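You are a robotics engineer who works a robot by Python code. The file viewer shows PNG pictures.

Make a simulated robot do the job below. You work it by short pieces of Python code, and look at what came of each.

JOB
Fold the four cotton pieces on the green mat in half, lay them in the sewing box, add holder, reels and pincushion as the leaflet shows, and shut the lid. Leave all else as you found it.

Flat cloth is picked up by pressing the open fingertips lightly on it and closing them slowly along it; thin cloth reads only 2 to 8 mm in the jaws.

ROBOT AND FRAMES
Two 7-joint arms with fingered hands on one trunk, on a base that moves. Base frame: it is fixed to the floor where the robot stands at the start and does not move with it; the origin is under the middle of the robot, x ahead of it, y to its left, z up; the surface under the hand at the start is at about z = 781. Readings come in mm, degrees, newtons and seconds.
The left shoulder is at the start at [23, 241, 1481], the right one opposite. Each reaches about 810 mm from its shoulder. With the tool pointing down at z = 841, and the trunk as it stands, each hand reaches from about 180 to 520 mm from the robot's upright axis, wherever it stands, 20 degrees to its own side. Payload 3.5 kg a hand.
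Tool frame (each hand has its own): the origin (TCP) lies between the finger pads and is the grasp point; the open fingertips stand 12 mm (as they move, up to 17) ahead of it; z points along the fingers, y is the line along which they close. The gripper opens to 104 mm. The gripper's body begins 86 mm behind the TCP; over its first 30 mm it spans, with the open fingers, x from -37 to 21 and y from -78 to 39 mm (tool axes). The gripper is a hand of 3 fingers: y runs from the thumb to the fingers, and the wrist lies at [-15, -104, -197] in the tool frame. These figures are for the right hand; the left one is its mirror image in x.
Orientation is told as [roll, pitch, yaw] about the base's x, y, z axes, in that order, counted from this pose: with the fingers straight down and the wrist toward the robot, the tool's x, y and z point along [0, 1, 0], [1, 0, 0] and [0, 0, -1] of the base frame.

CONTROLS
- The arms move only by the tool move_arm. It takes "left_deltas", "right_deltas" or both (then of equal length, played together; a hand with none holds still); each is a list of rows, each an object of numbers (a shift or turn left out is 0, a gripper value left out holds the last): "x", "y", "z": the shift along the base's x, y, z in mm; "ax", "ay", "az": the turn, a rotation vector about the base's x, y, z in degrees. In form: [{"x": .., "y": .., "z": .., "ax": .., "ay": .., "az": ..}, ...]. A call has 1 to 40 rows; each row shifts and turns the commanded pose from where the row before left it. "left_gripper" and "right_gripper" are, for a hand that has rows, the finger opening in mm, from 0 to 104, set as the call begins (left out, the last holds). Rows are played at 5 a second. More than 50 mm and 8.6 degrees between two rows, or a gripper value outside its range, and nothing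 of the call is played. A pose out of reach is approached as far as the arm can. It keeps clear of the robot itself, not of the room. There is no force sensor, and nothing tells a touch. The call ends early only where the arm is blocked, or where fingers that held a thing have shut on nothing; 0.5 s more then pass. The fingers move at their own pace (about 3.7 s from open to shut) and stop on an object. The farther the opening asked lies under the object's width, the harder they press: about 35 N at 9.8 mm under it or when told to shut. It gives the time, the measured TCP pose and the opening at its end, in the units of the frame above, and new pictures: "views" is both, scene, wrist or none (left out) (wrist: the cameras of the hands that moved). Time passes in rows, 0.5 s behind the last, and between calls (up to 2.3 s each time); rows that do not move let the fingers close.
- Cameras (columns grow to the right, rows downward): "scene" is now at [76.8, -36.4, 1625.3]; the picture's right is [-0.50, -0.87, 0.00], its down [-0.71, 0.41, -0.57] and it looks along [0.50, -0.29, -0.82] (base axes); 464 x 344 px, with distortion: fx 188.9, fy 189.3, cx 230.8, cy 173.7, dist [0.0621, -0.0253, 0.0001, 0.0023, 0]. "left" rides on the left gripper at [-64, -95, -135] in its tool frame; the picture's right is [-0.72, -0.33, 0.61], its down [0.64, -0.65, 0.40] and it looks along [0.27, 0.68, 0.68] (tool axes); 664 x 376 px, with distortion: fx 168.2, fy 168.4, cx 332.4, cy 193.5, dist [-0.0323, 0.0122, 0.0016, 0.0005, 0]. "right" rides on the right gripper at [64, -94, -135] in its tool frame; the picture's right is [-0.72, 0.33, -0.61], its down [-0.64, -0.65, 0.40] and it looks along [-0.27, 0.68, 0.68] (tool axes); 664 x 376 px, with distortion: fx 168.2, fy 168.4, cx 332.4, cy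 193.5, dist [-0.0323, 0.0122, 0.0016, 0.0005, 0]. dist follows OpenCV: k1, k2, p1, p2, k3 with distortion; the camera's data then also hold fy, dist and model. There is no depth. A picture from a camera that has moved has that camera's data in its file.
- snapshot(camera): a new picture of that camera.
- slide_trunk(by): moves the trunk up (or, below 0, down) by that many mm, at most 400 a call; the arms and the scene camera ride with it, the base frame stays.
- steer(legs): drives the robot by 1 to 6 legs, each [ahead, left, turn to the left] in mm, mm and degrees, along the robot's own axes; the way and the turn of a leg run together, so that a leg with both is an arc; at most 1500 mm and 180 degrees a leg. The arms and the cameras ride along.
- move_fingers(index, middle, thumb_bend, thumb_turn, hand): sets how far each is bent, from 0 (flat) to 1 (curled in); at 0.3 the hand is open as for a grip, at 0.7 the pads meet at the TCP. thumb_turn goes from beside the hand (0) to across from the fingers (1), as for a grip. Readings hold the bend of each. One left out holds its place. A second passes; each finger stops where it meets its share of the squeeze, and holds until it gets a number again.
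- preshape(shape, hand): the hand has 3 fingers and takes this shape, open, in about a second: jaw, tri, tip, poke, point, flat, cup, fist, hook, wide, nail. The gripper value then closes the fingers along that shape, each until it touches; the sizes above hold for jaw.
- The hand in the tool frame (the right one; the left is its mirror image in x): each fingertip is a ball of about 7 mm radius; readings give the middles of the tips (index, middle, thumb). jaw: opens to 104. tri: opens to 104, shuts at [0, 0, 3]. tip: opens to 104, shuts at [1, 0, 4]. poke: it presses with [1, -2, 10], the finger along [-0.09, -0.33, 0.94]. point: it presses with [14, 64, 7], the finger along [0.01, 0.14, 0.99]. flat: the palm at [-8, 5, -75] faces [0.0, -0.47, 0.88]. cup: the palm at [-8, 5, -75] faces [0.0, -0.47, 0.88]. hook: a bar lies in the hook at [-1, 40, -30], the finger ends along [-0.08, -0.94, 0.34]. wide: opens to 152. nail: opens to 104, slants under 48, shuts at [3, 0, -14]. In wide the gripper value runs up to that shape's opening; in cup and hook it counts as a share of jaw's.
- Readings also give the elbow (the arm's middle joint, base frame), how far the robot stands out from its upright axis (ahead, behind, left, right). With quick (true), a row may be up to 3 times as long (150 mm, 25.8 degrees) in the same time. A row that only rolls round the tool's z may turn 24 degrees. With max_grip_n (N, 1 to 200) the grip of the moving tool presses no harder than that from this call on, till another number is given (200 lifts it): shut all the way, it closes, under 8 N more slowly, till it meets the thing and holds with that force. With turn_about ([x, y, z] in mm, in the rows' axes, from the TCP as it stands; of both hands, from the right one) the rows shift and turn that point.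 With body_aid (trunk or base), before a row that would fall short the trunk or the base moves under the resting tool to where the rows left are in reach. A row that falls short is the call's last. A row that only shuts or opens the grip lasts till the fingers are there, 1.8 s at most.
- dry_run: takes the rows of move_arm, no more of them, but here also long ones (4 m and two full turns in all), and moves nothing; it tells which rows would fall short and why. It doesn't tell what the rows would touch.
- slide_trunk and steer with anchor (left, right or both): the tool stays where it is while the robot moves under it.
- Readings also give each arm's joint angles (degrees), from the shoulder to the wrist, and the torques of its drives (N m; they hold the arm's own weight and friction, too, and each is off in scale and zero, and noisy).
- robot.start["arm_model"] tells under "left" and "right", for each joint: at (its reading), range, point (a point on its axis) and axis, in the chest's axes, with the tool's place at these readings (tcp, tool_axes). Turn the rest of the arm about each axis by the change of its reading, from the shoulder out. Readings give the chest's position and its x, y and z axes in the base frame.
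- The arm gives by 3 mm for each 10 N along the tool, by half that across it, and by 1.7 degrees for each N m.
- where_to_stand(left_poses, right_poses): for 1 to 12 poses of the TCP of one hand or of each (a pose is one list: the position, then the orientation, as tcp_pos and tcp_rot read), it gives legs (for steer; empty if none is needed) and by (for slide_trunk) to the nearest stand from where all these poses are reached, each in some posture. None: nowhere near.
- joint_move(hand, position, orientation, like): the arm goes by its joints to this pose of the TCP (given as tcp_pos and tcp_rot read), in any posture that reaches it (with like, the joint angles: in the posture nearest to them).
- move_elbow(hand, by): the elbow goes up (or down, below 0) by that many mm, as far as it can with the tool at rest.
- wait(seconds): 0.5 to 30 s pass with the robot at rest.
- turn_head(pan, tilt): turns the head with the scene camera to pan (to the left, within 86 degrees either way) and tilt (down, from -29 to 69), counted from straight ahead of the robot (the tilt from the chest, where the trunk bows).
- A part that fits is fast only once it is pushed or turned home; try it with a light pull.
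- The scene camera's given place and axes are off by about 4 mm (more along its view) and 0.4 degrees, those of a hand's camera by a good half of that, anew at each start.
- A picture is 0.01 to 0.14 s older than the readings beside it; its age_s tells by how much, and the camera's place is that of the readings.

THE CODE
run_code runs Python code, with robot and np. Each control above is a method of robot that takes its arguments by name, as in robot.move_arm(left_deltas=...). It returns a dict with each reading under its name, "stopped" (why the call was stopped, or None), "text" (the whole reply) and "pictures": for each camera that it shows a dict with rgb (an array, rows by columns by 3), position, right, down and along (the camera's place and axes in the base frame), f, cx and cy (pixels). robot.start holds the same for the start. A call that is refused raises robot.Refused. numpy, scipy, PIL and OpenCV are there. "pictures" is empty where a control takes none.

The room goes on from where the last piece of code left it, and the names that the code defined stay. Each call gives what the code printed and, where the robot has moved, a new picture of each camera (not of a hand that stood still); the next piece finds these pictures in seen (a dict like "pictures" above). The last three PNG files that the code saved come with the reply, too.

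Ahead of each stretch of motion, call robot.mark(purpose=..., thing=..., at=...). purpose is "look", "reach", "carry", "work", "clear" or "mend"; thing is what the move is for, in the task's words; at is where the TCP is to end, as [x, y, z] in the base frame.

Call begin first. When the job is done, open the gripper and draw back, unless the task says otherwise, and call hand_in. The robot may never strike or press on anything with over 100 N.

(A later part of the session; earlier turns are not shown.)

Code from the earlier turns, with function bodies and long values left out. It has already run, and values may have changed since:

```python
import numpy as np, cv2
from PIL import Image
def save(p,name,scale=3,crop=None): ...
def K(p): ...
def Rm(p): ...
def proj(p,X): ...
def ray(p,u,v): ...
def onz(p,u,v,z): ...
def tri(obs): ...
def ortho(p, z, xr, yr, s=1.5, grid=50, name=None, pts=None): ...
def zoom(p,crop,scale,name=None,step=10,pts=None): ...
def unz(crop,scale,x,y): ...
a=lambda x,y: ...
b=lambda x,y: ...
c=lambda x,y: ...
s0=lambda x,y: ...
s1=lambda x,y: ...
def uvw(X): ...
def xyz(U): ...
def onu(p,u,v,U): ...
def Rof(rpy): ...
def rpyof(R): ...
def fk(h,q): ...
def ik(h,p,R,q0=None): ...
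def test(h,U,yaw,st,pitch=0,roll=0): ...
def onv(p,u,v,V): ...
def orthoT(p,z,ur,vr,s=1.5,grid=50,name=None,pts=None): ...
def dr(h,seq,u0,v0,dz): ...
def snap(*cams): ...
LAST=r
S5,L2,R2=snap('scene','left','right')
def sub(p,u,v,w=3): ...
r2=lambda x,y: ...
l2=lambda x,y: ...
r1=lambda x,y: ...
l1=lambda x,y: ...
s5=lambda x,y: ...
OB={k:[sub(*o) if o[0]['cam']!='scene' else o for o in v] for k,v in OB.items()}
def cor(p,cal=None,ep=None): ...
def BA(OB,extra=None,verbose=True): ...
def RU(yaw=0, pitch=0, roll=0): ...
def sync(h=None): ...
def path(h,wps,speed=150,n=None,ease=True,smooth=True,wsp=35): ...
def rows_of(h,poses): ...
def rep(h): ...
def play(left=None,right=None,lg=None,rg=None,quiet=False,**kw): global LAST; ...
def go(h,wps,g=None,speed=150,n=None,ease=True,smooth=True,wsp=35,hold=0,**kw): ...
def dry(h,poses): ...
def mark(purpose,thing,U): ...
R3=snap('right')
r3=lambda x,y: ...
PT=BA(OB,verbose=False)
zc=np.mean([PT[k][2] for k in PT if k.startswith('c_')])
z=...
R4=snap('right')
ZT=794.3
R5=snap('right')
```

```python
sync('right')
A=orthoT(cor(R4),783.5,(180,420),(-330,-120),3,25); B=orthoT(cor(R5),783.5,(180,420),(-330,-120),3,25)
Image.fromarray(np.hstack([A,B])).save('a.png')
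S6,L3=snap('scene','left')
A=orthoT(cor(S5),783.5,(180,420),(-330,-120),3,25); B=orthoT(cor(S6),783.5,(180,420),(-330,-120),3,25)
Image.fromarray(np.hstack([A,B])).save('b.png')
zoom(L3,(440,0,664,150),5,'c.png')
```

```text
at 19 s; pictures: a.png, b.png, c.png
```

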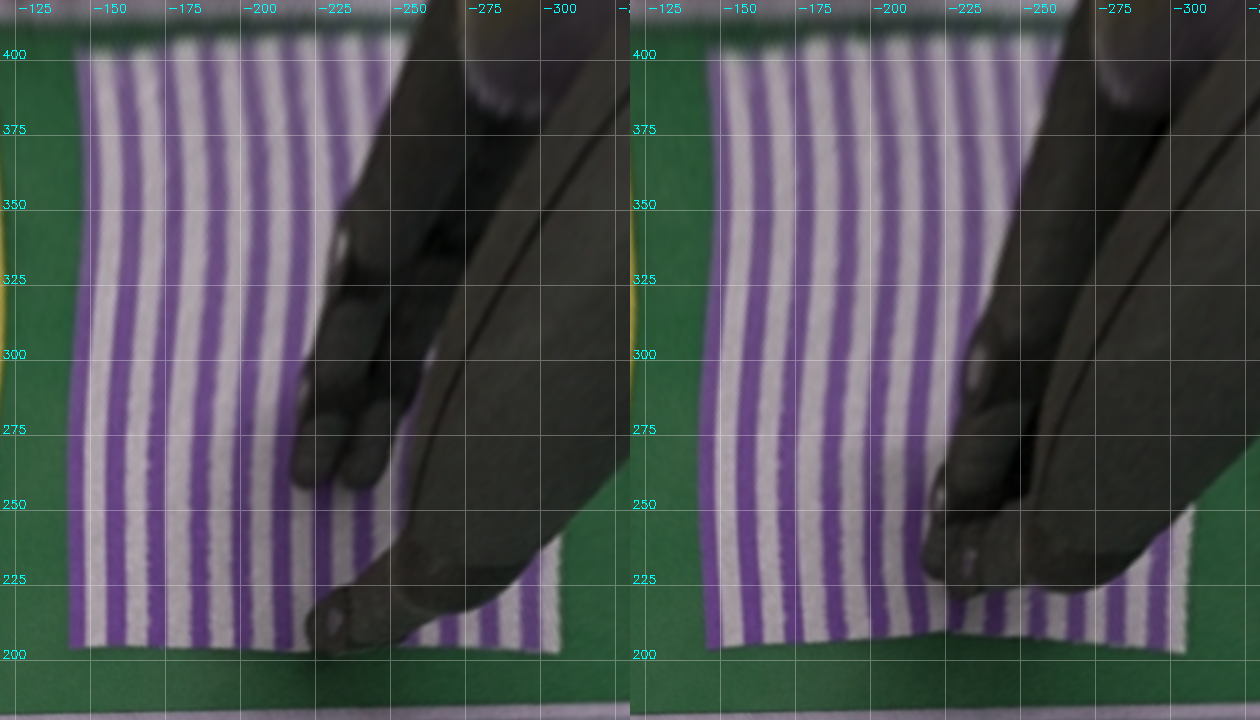

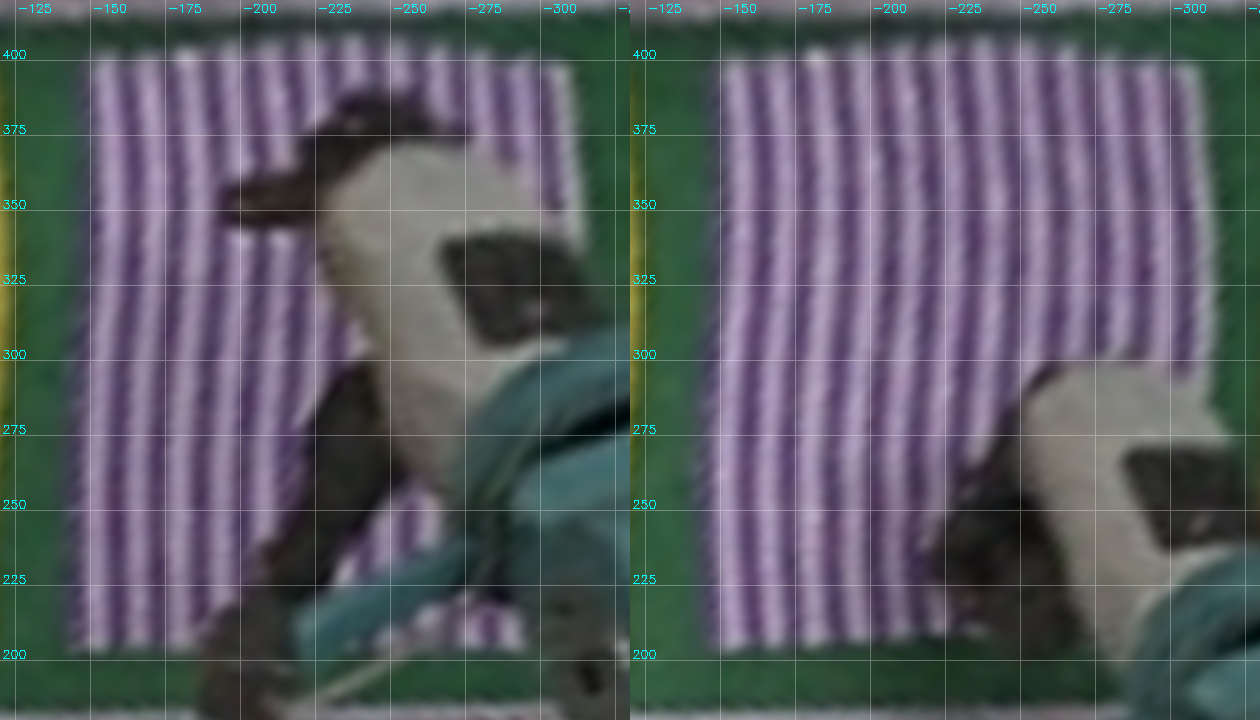

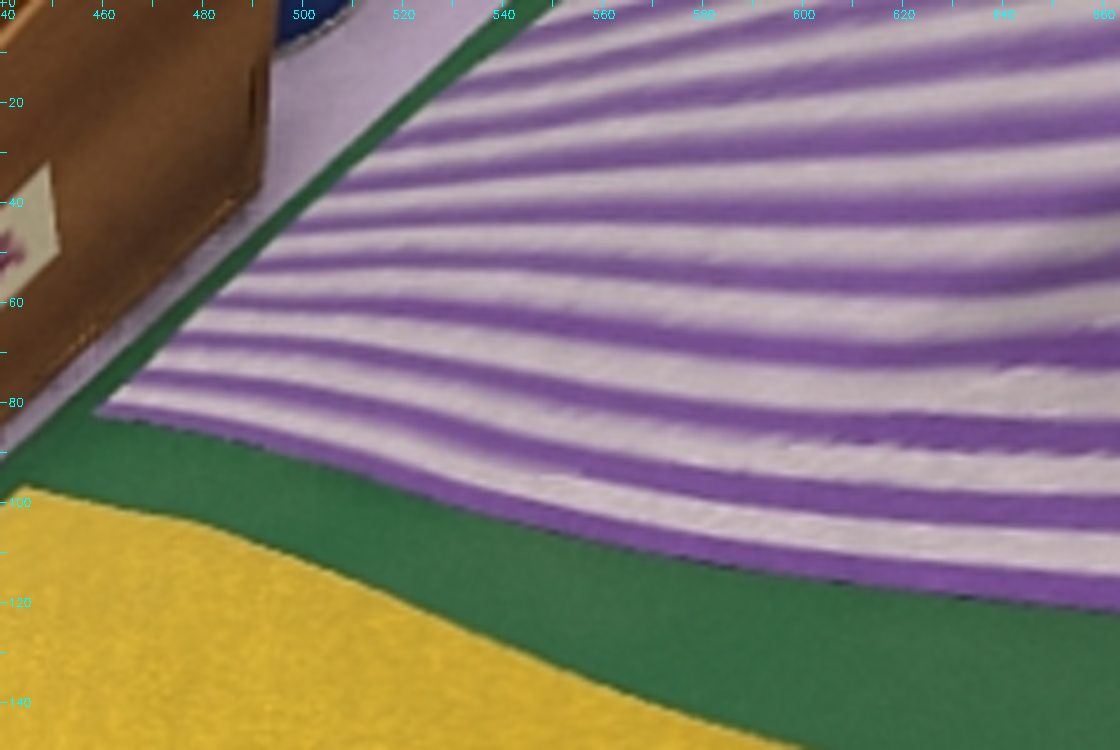

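```python
mark('work','striped cotton piece',[234,-225,810])
go('right',[([234,-225,810],None)],n=3)
R6,L4=snap('right','left'); zoom(R6,(220,110,420,310),5,'a.png'); zoom(L4,(440,0,664,150),5,'c.png')
```

```text
t=19.9 right: U=[ 234.1 -225.2  810.4] err=[ 0.1 -0.2  0.4] rot_err=[-0.  -0.1 -0. ] w=0.0 elbowU=[-125. -276. 1123.] tips=[[6.5, -1.3, 2.4], [-11.4, -2.1, 0.8], [-1.4, -4.9, -0.8]] tq=[-0.28, 4.36, 2.86, 4.03, -0.03, 0.56, 0.04] q=[-34.1, 30.5, -0.3, 109.3, 13.4, -33.6, 18.8] stop=None
at 20 s; pictures: scene, right, a.png, c.png
```

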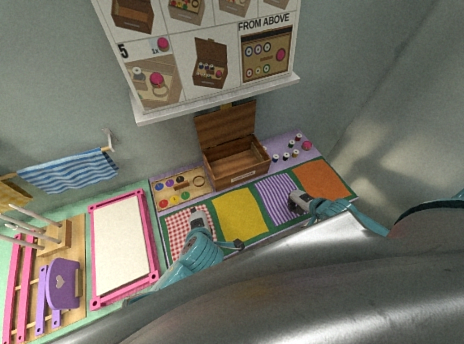

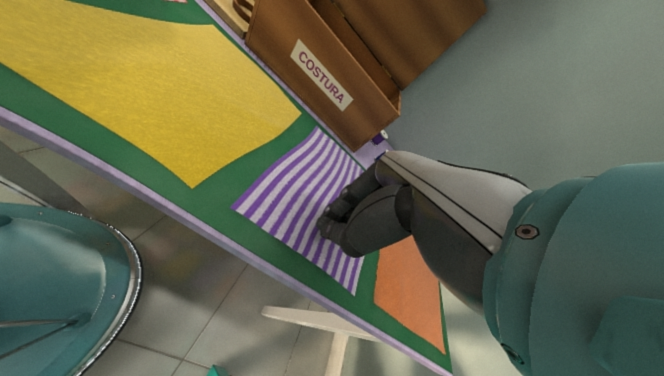

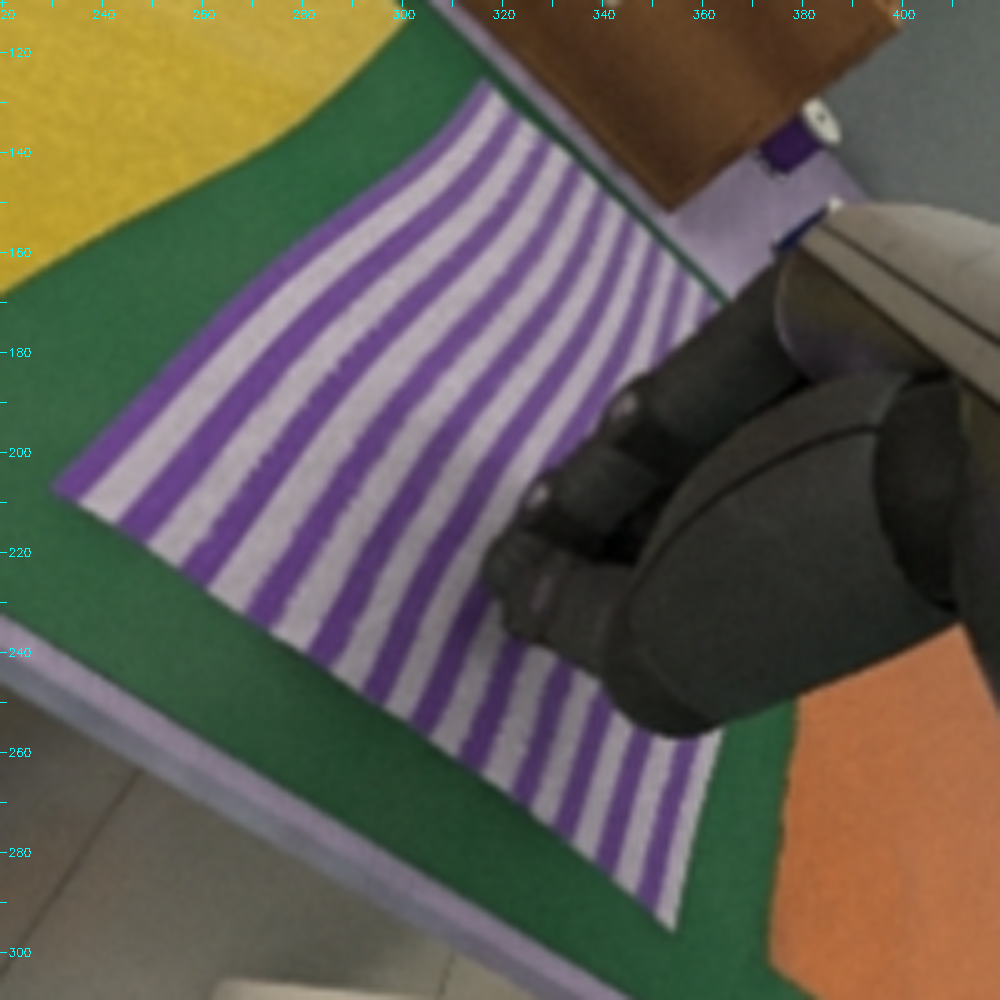

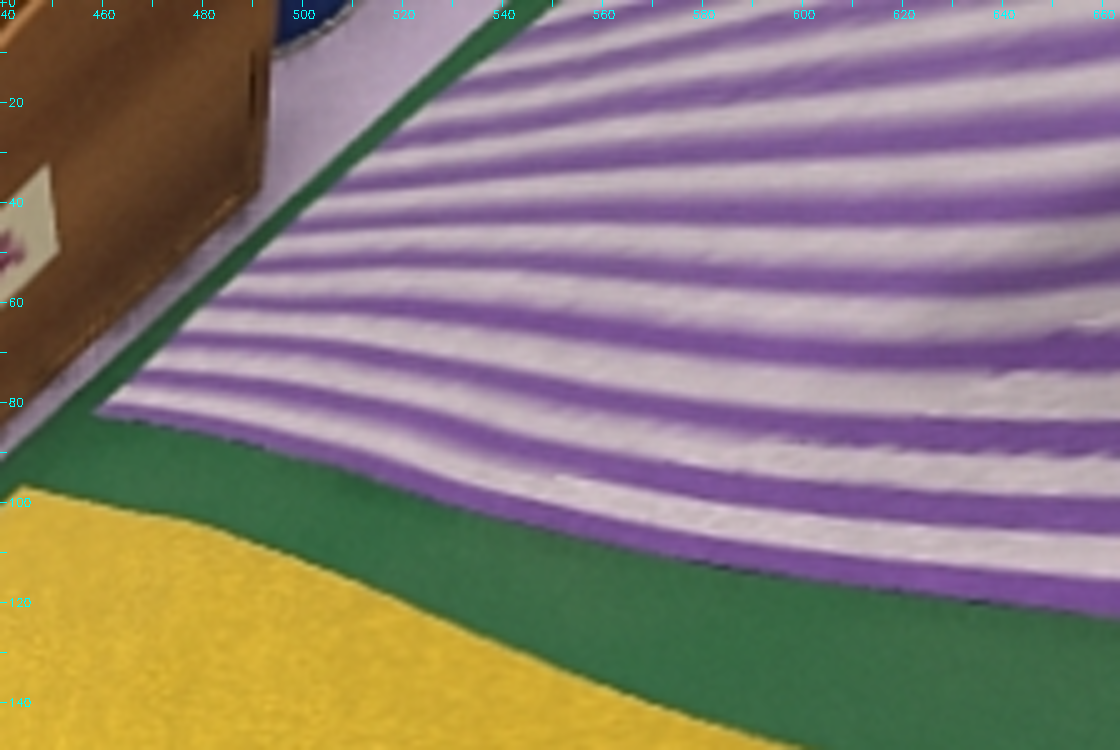

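```python
S7=snap('scene')
A=orthoT(cor(R6),783.5,(180,330),(-310,-140),5,25); B=orthoT(cor(L4),783.5,(180,330),(-310,-140),5,25)
Image.fromarray(np.hstack([A,B])).save('a.png')
g=np.clip((R6['rgb'].astype(float)/255)**0.7*300,0,255).astype(np.uint8)
zoom({'rgb':g},(260,170,380,300),8,'b.png')
```

```text
at 20 s; pictures: a.png, b.png
```

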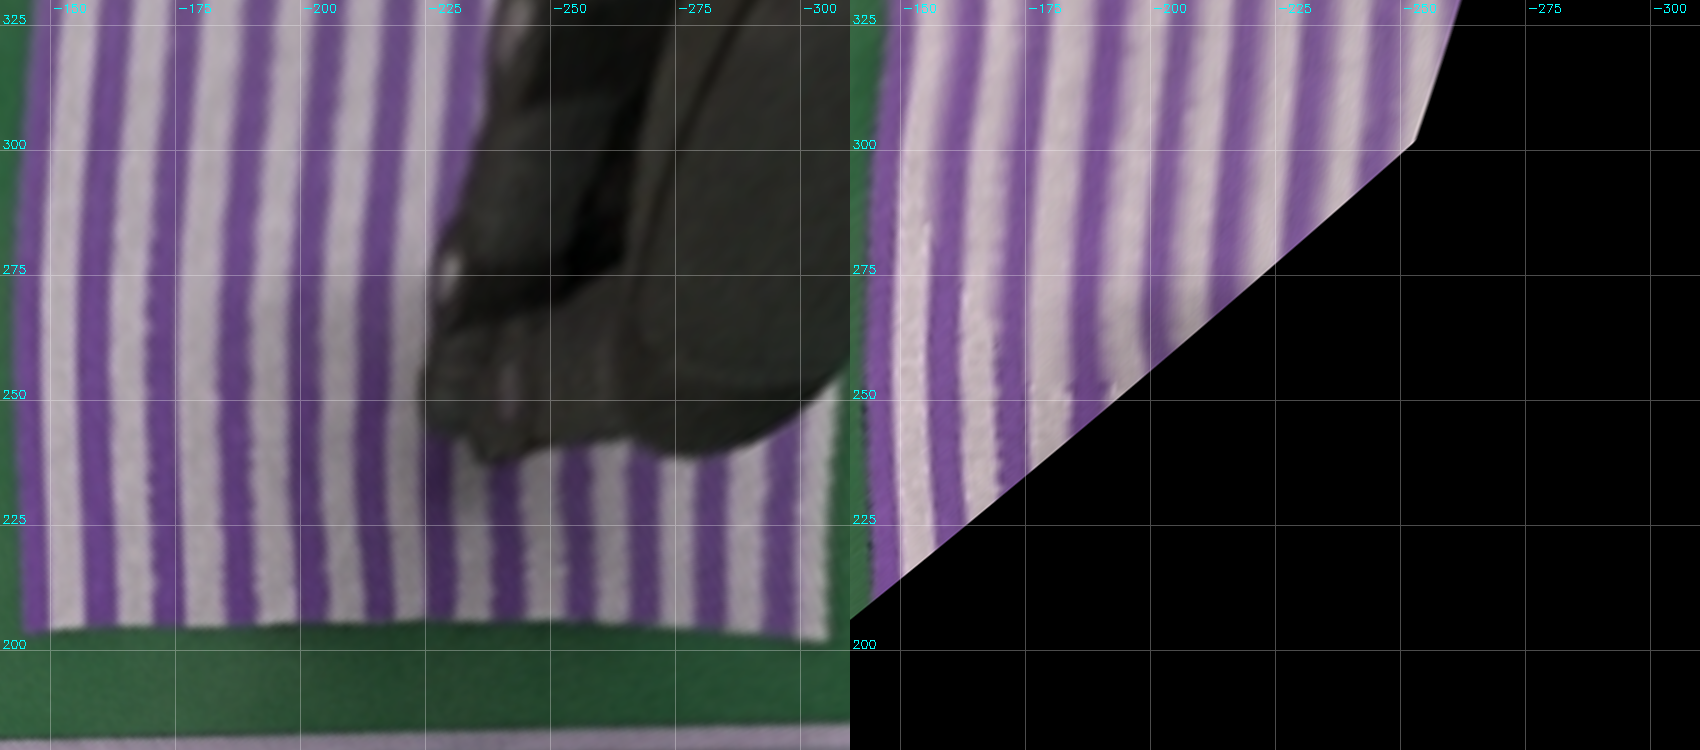

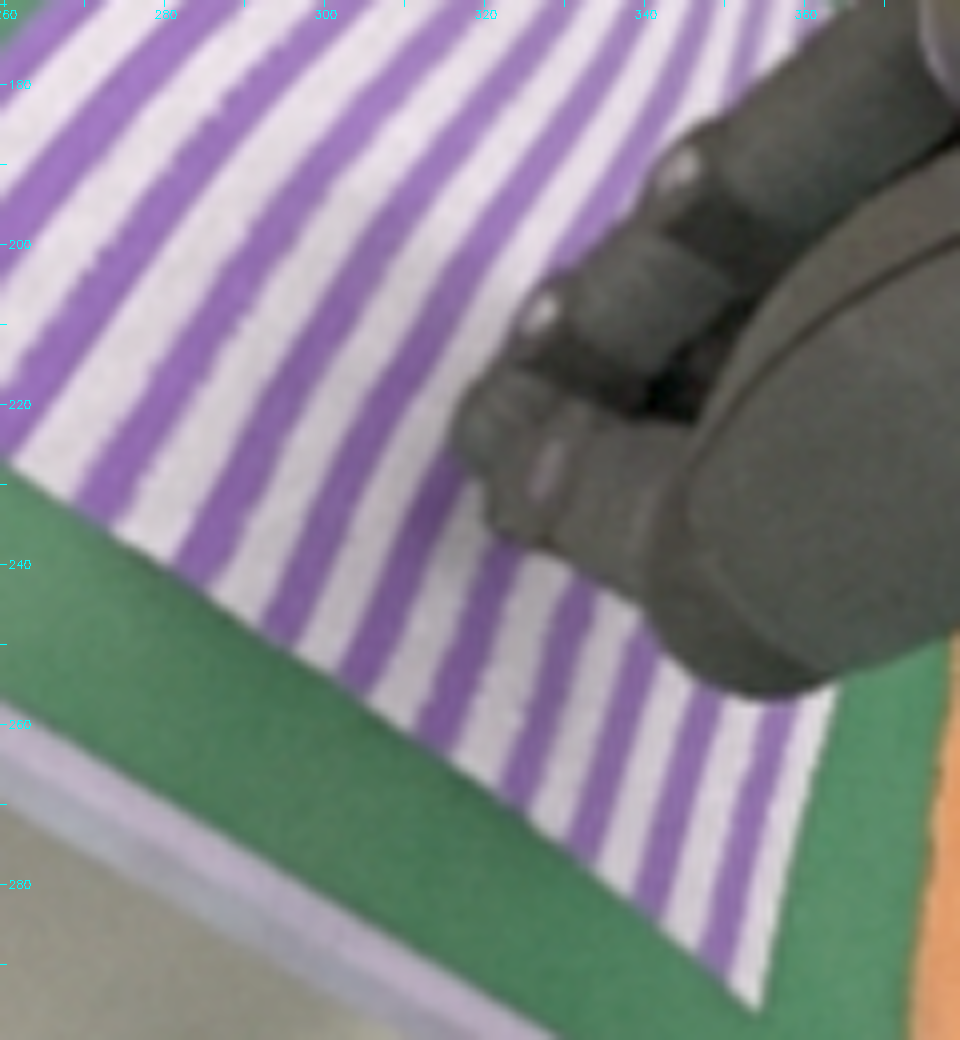

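```python
mark('mend','striped cotton piece',[243,-225,793.5])
go('right',[([243,-225,808],RU(pitch=0.5))],n=4,g=58,hold=4,quiet=True)
go('right',[([243,-225,793.6],None)],n=5)
go('right',[([243,-225,793.6],None)],n=1,g=24,hold=8,max_grip_n=7)
R7=snap('right'); g=np.clip((R7['rgb'].astype(float)/255)**0.7*300,0,255).astype(np.uint8)
zoom({'rgb':g},(220,130,400,310),6,'b.png')
```

```text
t=22.9 right: U=[ 243.1 -225.   794.1] err=[0.1 0.  0.5] rot_err=[ 0.3  0.1 -0.2] w=59.3 elbowU=[-112. -273. 1114.] tips=[[6.0, 36.1, 3.8], [-11.4, 36.8, 3.8], [0.2, -37.3, 2.9]] tq=[-0.2, 4.31, 2.5, 3.52, 0.03, 0.43, 0.02] q=[-30.5, 30.1, -2.4, 104.7, 13.9, -32.5, 18.0] stop=None
t=25.9 right: U=[ 243.1 -225.   794. ] err=[0.1 0.  0.4] rot_err=[ 0.2 -0.  -0.1] w=18.5 elbowU=[-112. -273. 1114.] tips=[[6.4, 13.9, 3.7], [-10.8, 15.6, 3.9], [-0.4, -16.2, 1.5]] tq=[-0.99, 4.18, 2.71, 3.79, 0.01, 0.3, 0.04] q=[-30.5, 30.1, -2.4, 104.6, 13.9, -32.5, 18.0] stop=None
at 26 s; pictures: scene, right, b.png
```

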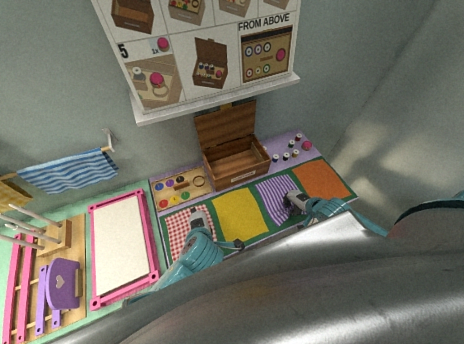

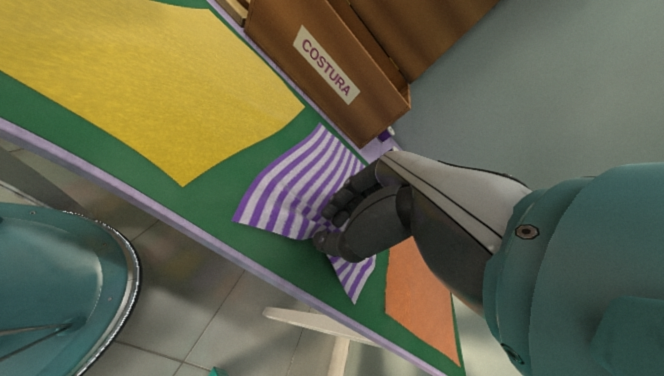

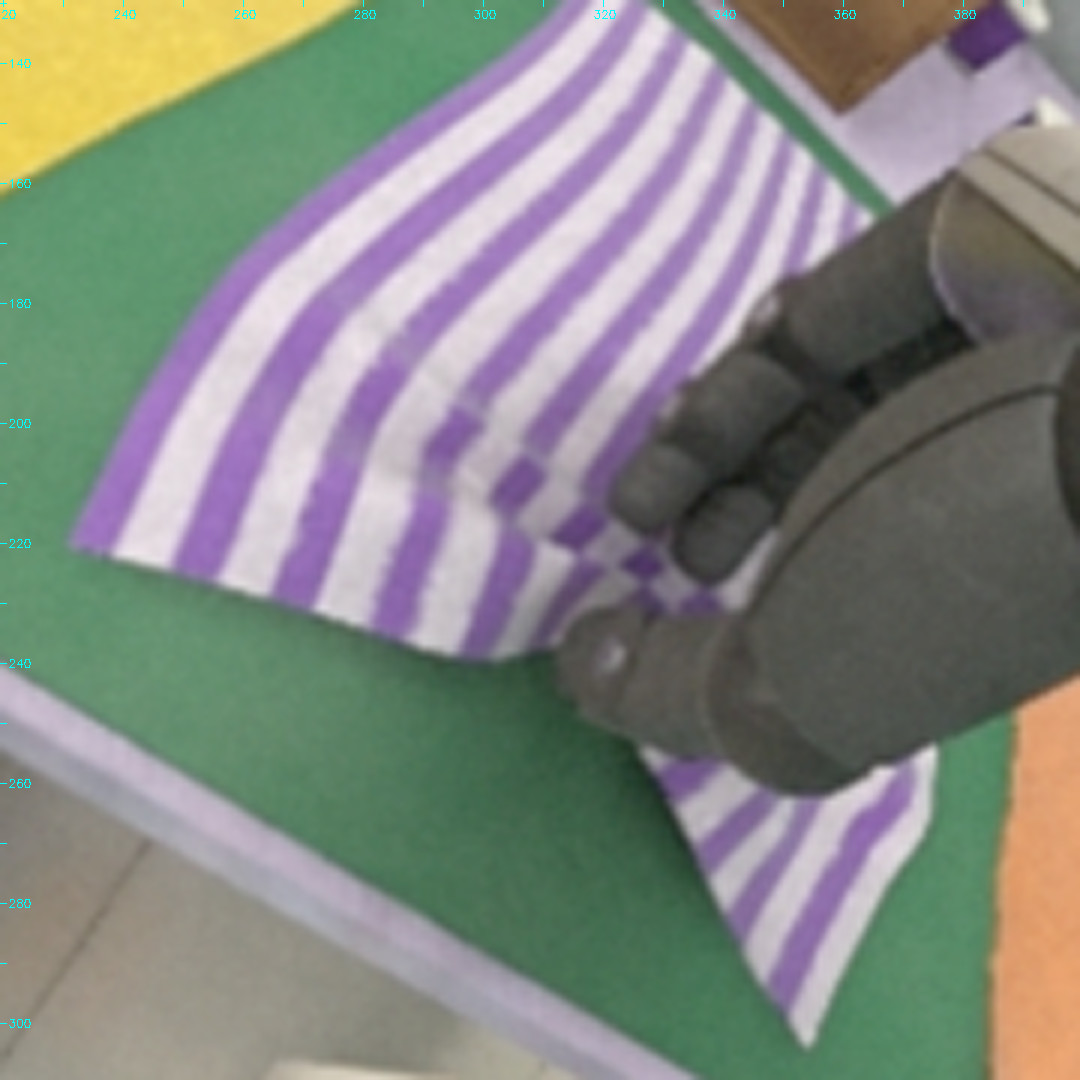

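```python
go('right',[([243,-225,793.6],None)],n=1,g=0,hold=6)
R8=snap('right')
def bright(p,gam=.7,k=300):
    q=dict(p); q['rgb']=np.clip((p['rgb'].astype(float)/255)**gam*k,0,255).astype(np.uint8); return q
zoom(bright(R8),(220,130,400,310),6,'b.png')
```

```text
t=27.5 right: U=[ 243.  -224.9  793.7] err=[-0.   0.1  0.1] rot_err=[ 0.3  0.1 -0.1] w=10.1 elbowU=[-112. -273. 1114.] tips=[[5.5, 7.9, 3.0], [-10.9, 8.7, 2.6], [1.9, -6.4, 1.1]] tq=[-0.48, 4.63, 2.99, 4.21, -0.03, 0.51, 0.04] q=[-30.5, 30.1, -2.4, 104.6, 13.9, -32.5, 18.0] stop=None
at 28 s; pictures: scene, right, b.png
```

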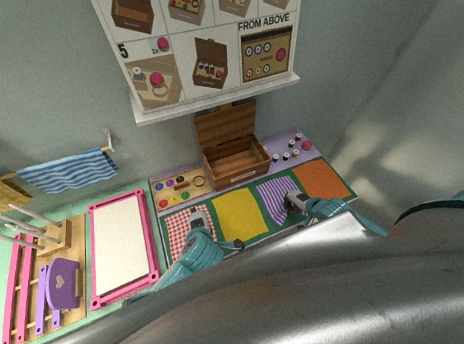

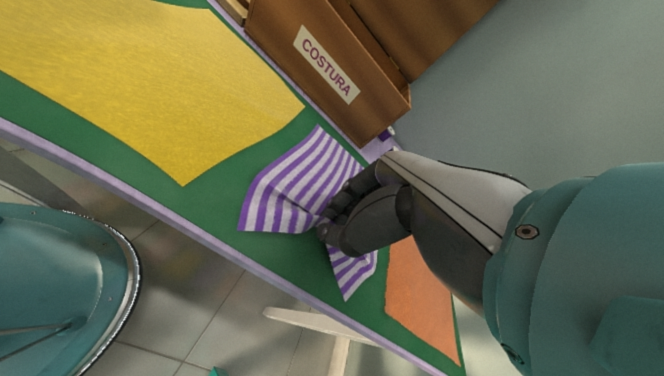

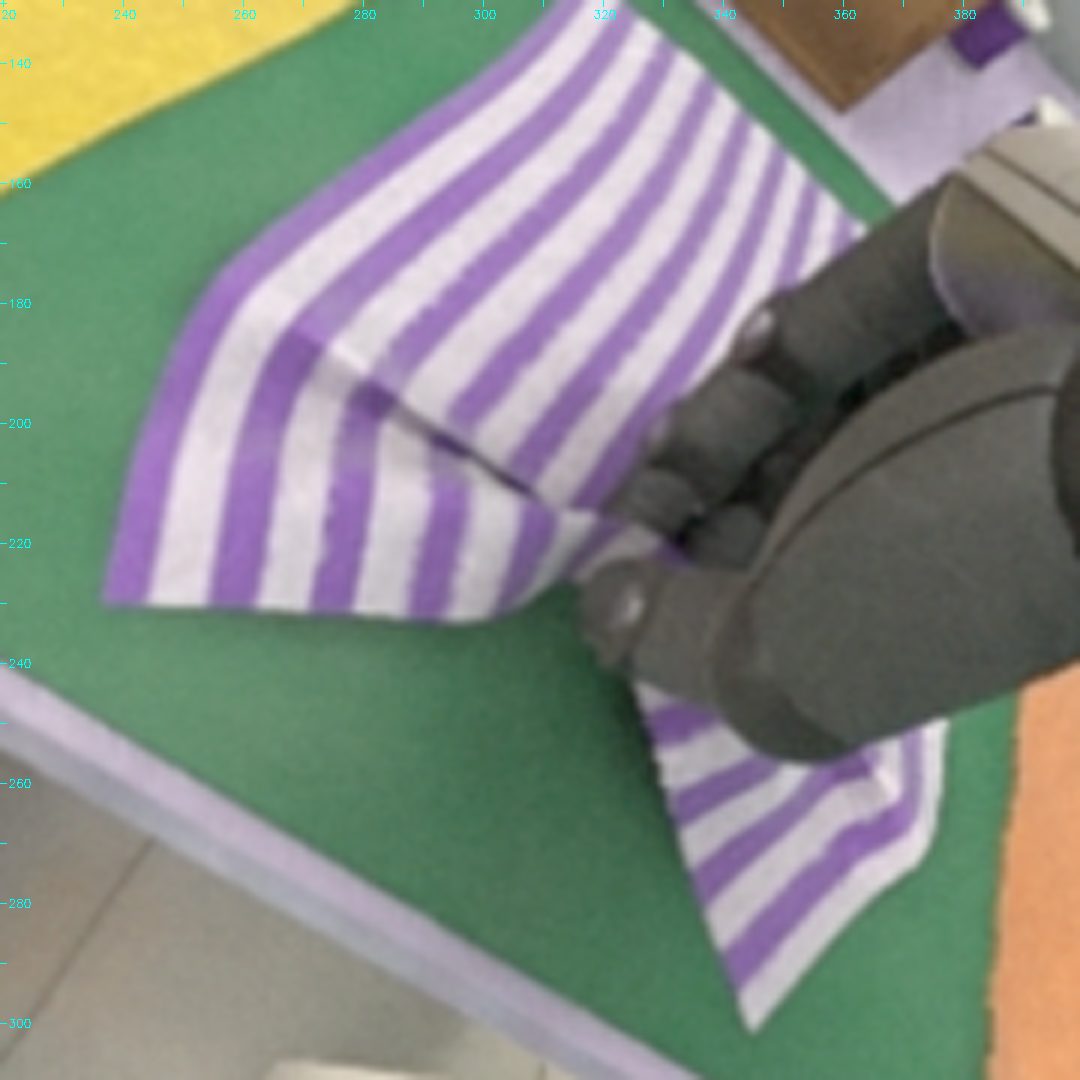

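```python
mark('work','striped cotton piece',[372,-225,805])
go('right',[([250,-225,820],None),([275,-225,850],None)],speed=70)
S8,R9,L5=snap('scene','right','left')
zoom(bright(R9),(200,110,420,330),5,'a.png'); zoom(S8,(230,150,340,240),10,'b.png'); zoom(L5,(440,0,664,150),5,'c.png')
```

```text
t=29.1 right: U=[ 275.  -224.7  850.3] err=[-0.   0.3  0.3] rot_err=[ 0.3  0.1 -0.1] w=10.0 elbowU=[ -96. -292. 1119.] tips=[[6.5, 6.8, 2.8], [-10.9, 8.7, 2.6], [1.9, -6.4, 1.1]] tq=[0.96, 4.9, 3.47, 4.36, -0.01, 0.54, 0.05] q=[-28.2, 34.0, -0.1, 114.2, 17.3, -44.0, 19.9] stop=None
at 29 s; pictures: scene, right, a.png, b.png, c.png
```

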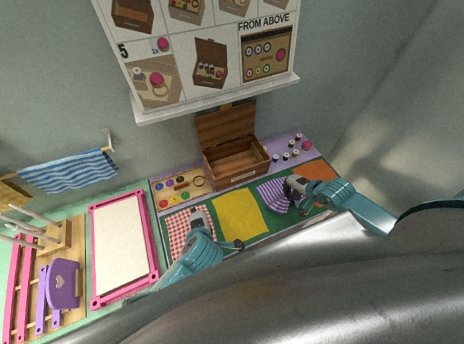

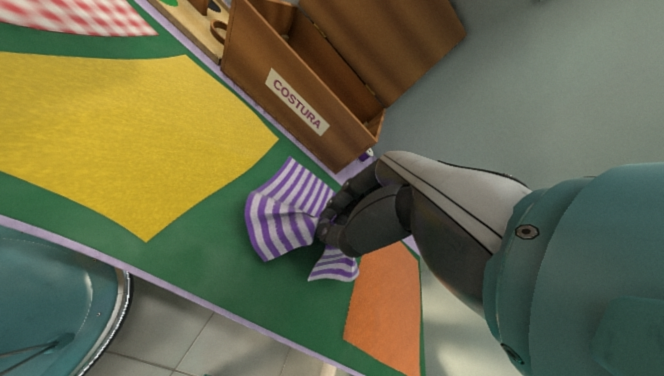

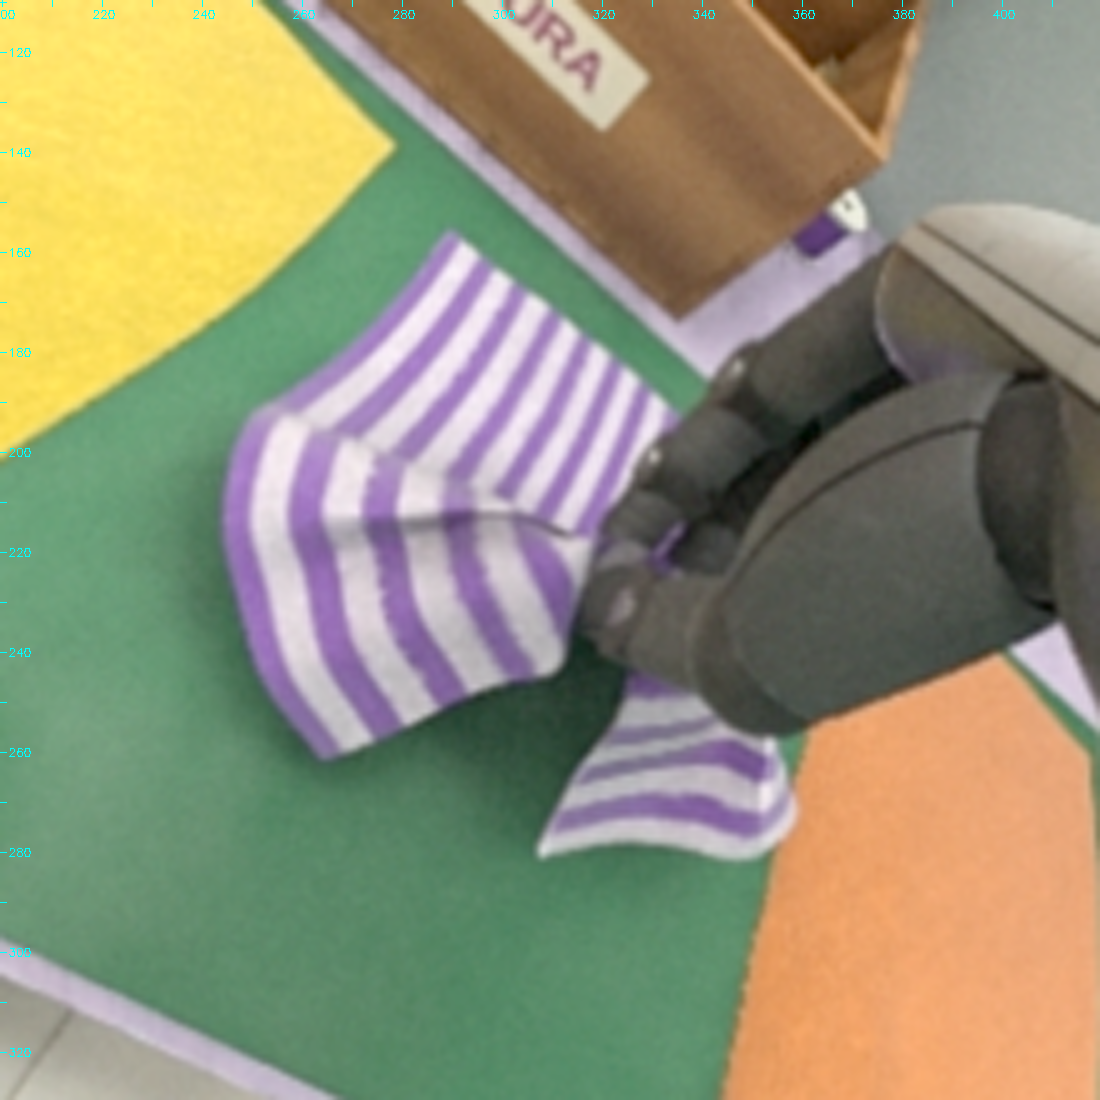

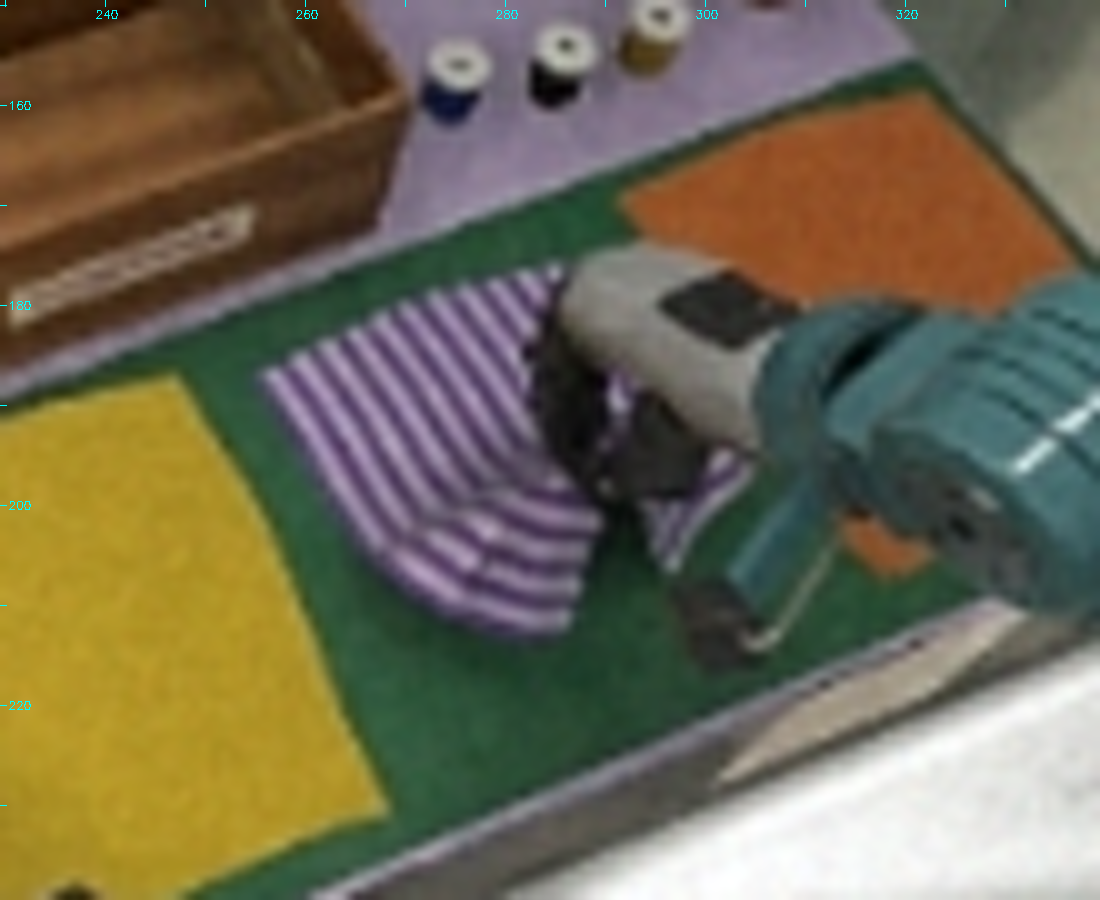

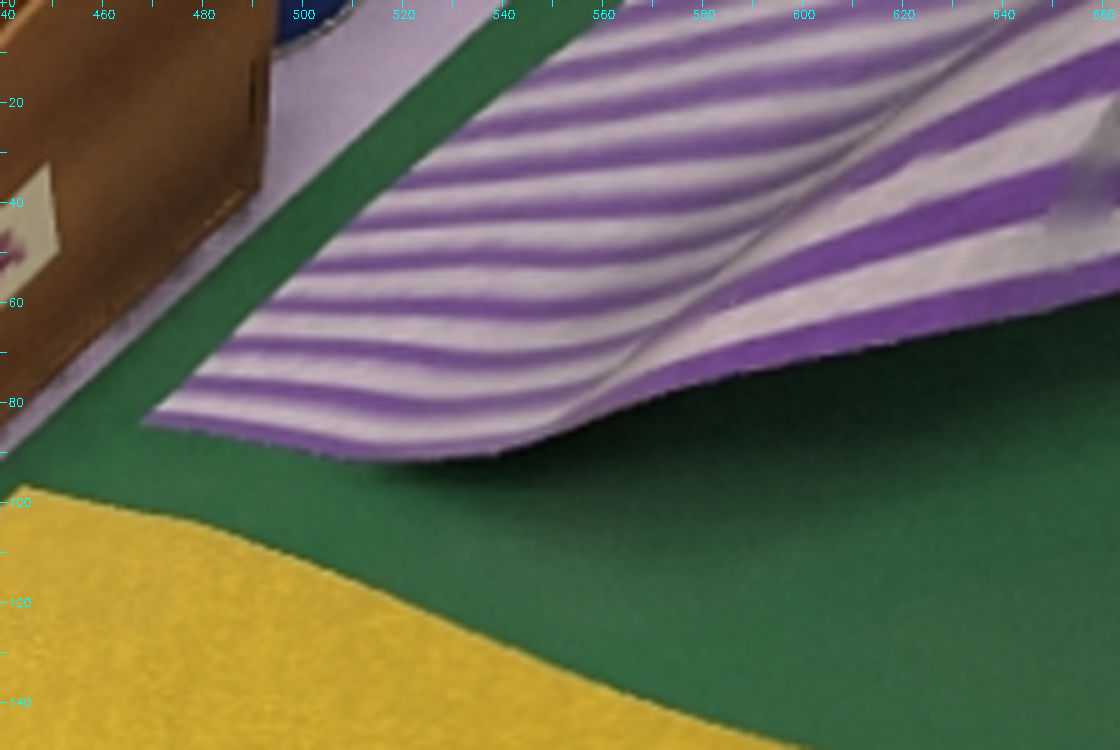

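```python
A=orthoT(cor(S8),783.5,(170,430),(-340,-110),3,25); B=orthoT(cor(R9),783.5,(170,430),(-340,-110),3,25)
Image.fromarray(np.hstack([A,B])).save('a.png')
for nm,(pr,ps_) in {'NL':((325,760),(568,632)),'NR':((537,857),(668,570)),'kink':((560,672),(603,520))}.items():
    X,e=tri([(cor(R9),)+unz((200,110),5,*pr),(cor(S8),)+unz((230,150),10,*ps_)]); print(nm,uvw(X).round(),e)
```

```text
NL [ 226. -199.  812.] [array([ 0.3, -0.3]), array([0. , 0.1])]
NR [ 245. -270.  769.] [array([-0.1, -0. ]), array([ 0., -0.])]
kink [ 252. -221.  844.] [array([-0.4, -0.1]), array([ 0.1, -0.1])]
at 29 s; pictures: a.png
```

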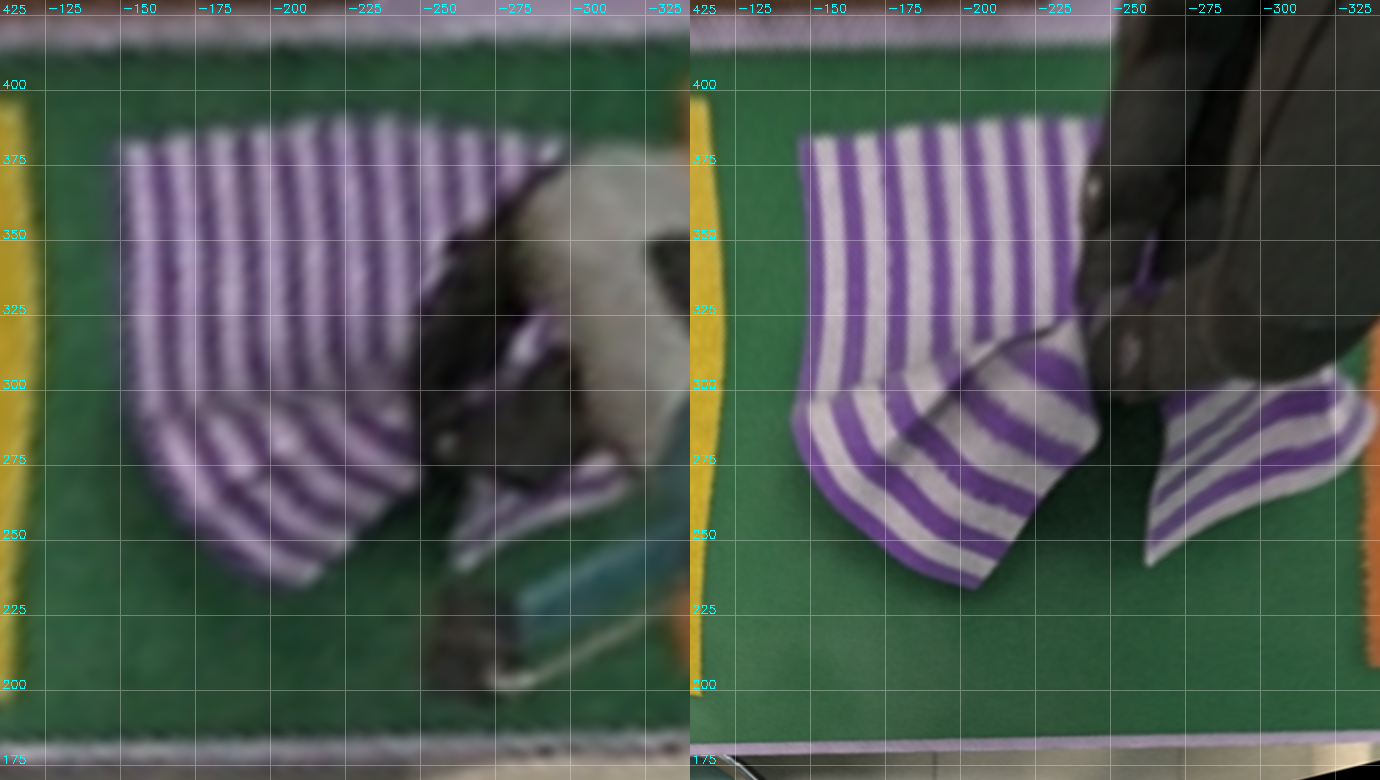

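```python
mark('mend','striped cotton piece',[231,-225,812])
go('right',[([256,-225,822],None),([250,-225,794],None)],speed=70)
go('right',[([231,-225,794],None)],n=10,ease=False,g=58,hold=1)
go('right',[([231,-225,830],None)],n=4)
S9,R10=snap('scene','right')
A=orthoT(cor(S9),783.5,(170,430),(-340,-110),3,25); B=orthoT(cor(R10),783.5,(170,430),(-340,-110),3,25)
Image.fromarray(np.hstack([A,B])).save('a.png')
zoom(bright(R10),(200,110,420,330),5,'b.png')
```

```text
t=30.8 right: U=[ 250.1 -224.9  794.3] err=[0.1 0.1 0.3] rot_err=[ 0.3  0.1 -0.1] w=10.0 elbowU=[-106. -273. 1112.] tips=[[6.5, 6.8, 2.8], [-10.9, 8.7, 2.6], [1.9, -6.4, 1.1]] tq=[-0.24, 4.04, 3.1, 4.26, -0.06, 0.55, 0.05] q=[-29.2, 30.2, -2.8, 104.1, 14.3, -33.2, 17.8] stop=None
t=33.2 right: U=[ 231.4 -224.7  794.7] err=[0.4 0.3 0.7] rot_err=[ 0.3  0.1 -0.1] w=58.6 elbowU=[-122. -272. 1119.] tips=[[6.3, 35.8, 4.4], [-11.0, 37.5, 2.6], [0.5, -36.0, 2.8]] tq=[-1.02, 3.81, 3.12, 4.37, -0.08, 0.66, 0.05] q=[-32.8, 29.8, -1.5, 105.8, 13.5, -31.7, 18.0] stop=None
t=34.5 right: U=[ 231.3 -224.3  830. ] err=[0.3 0.7 0. ] rot_err=[ 0.2  0.1 -0.2] w=58.6 elbowU=[-131. -281. 1131.] tips=[[6.3, 35.8, 4.4], [-11.0, 37.5, 2.6], [0.5, -36.0, 2.8]] tq=[-0.76, 4.55, 3.14, 4.25, 0.05, 0.61, 0.05] q=[-36.1, 31.6, 1.4, 114.1, 14.4, -37.1, 19.4] stop=None
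at 34 s; pictures: scene, right, a.png, b.png
```

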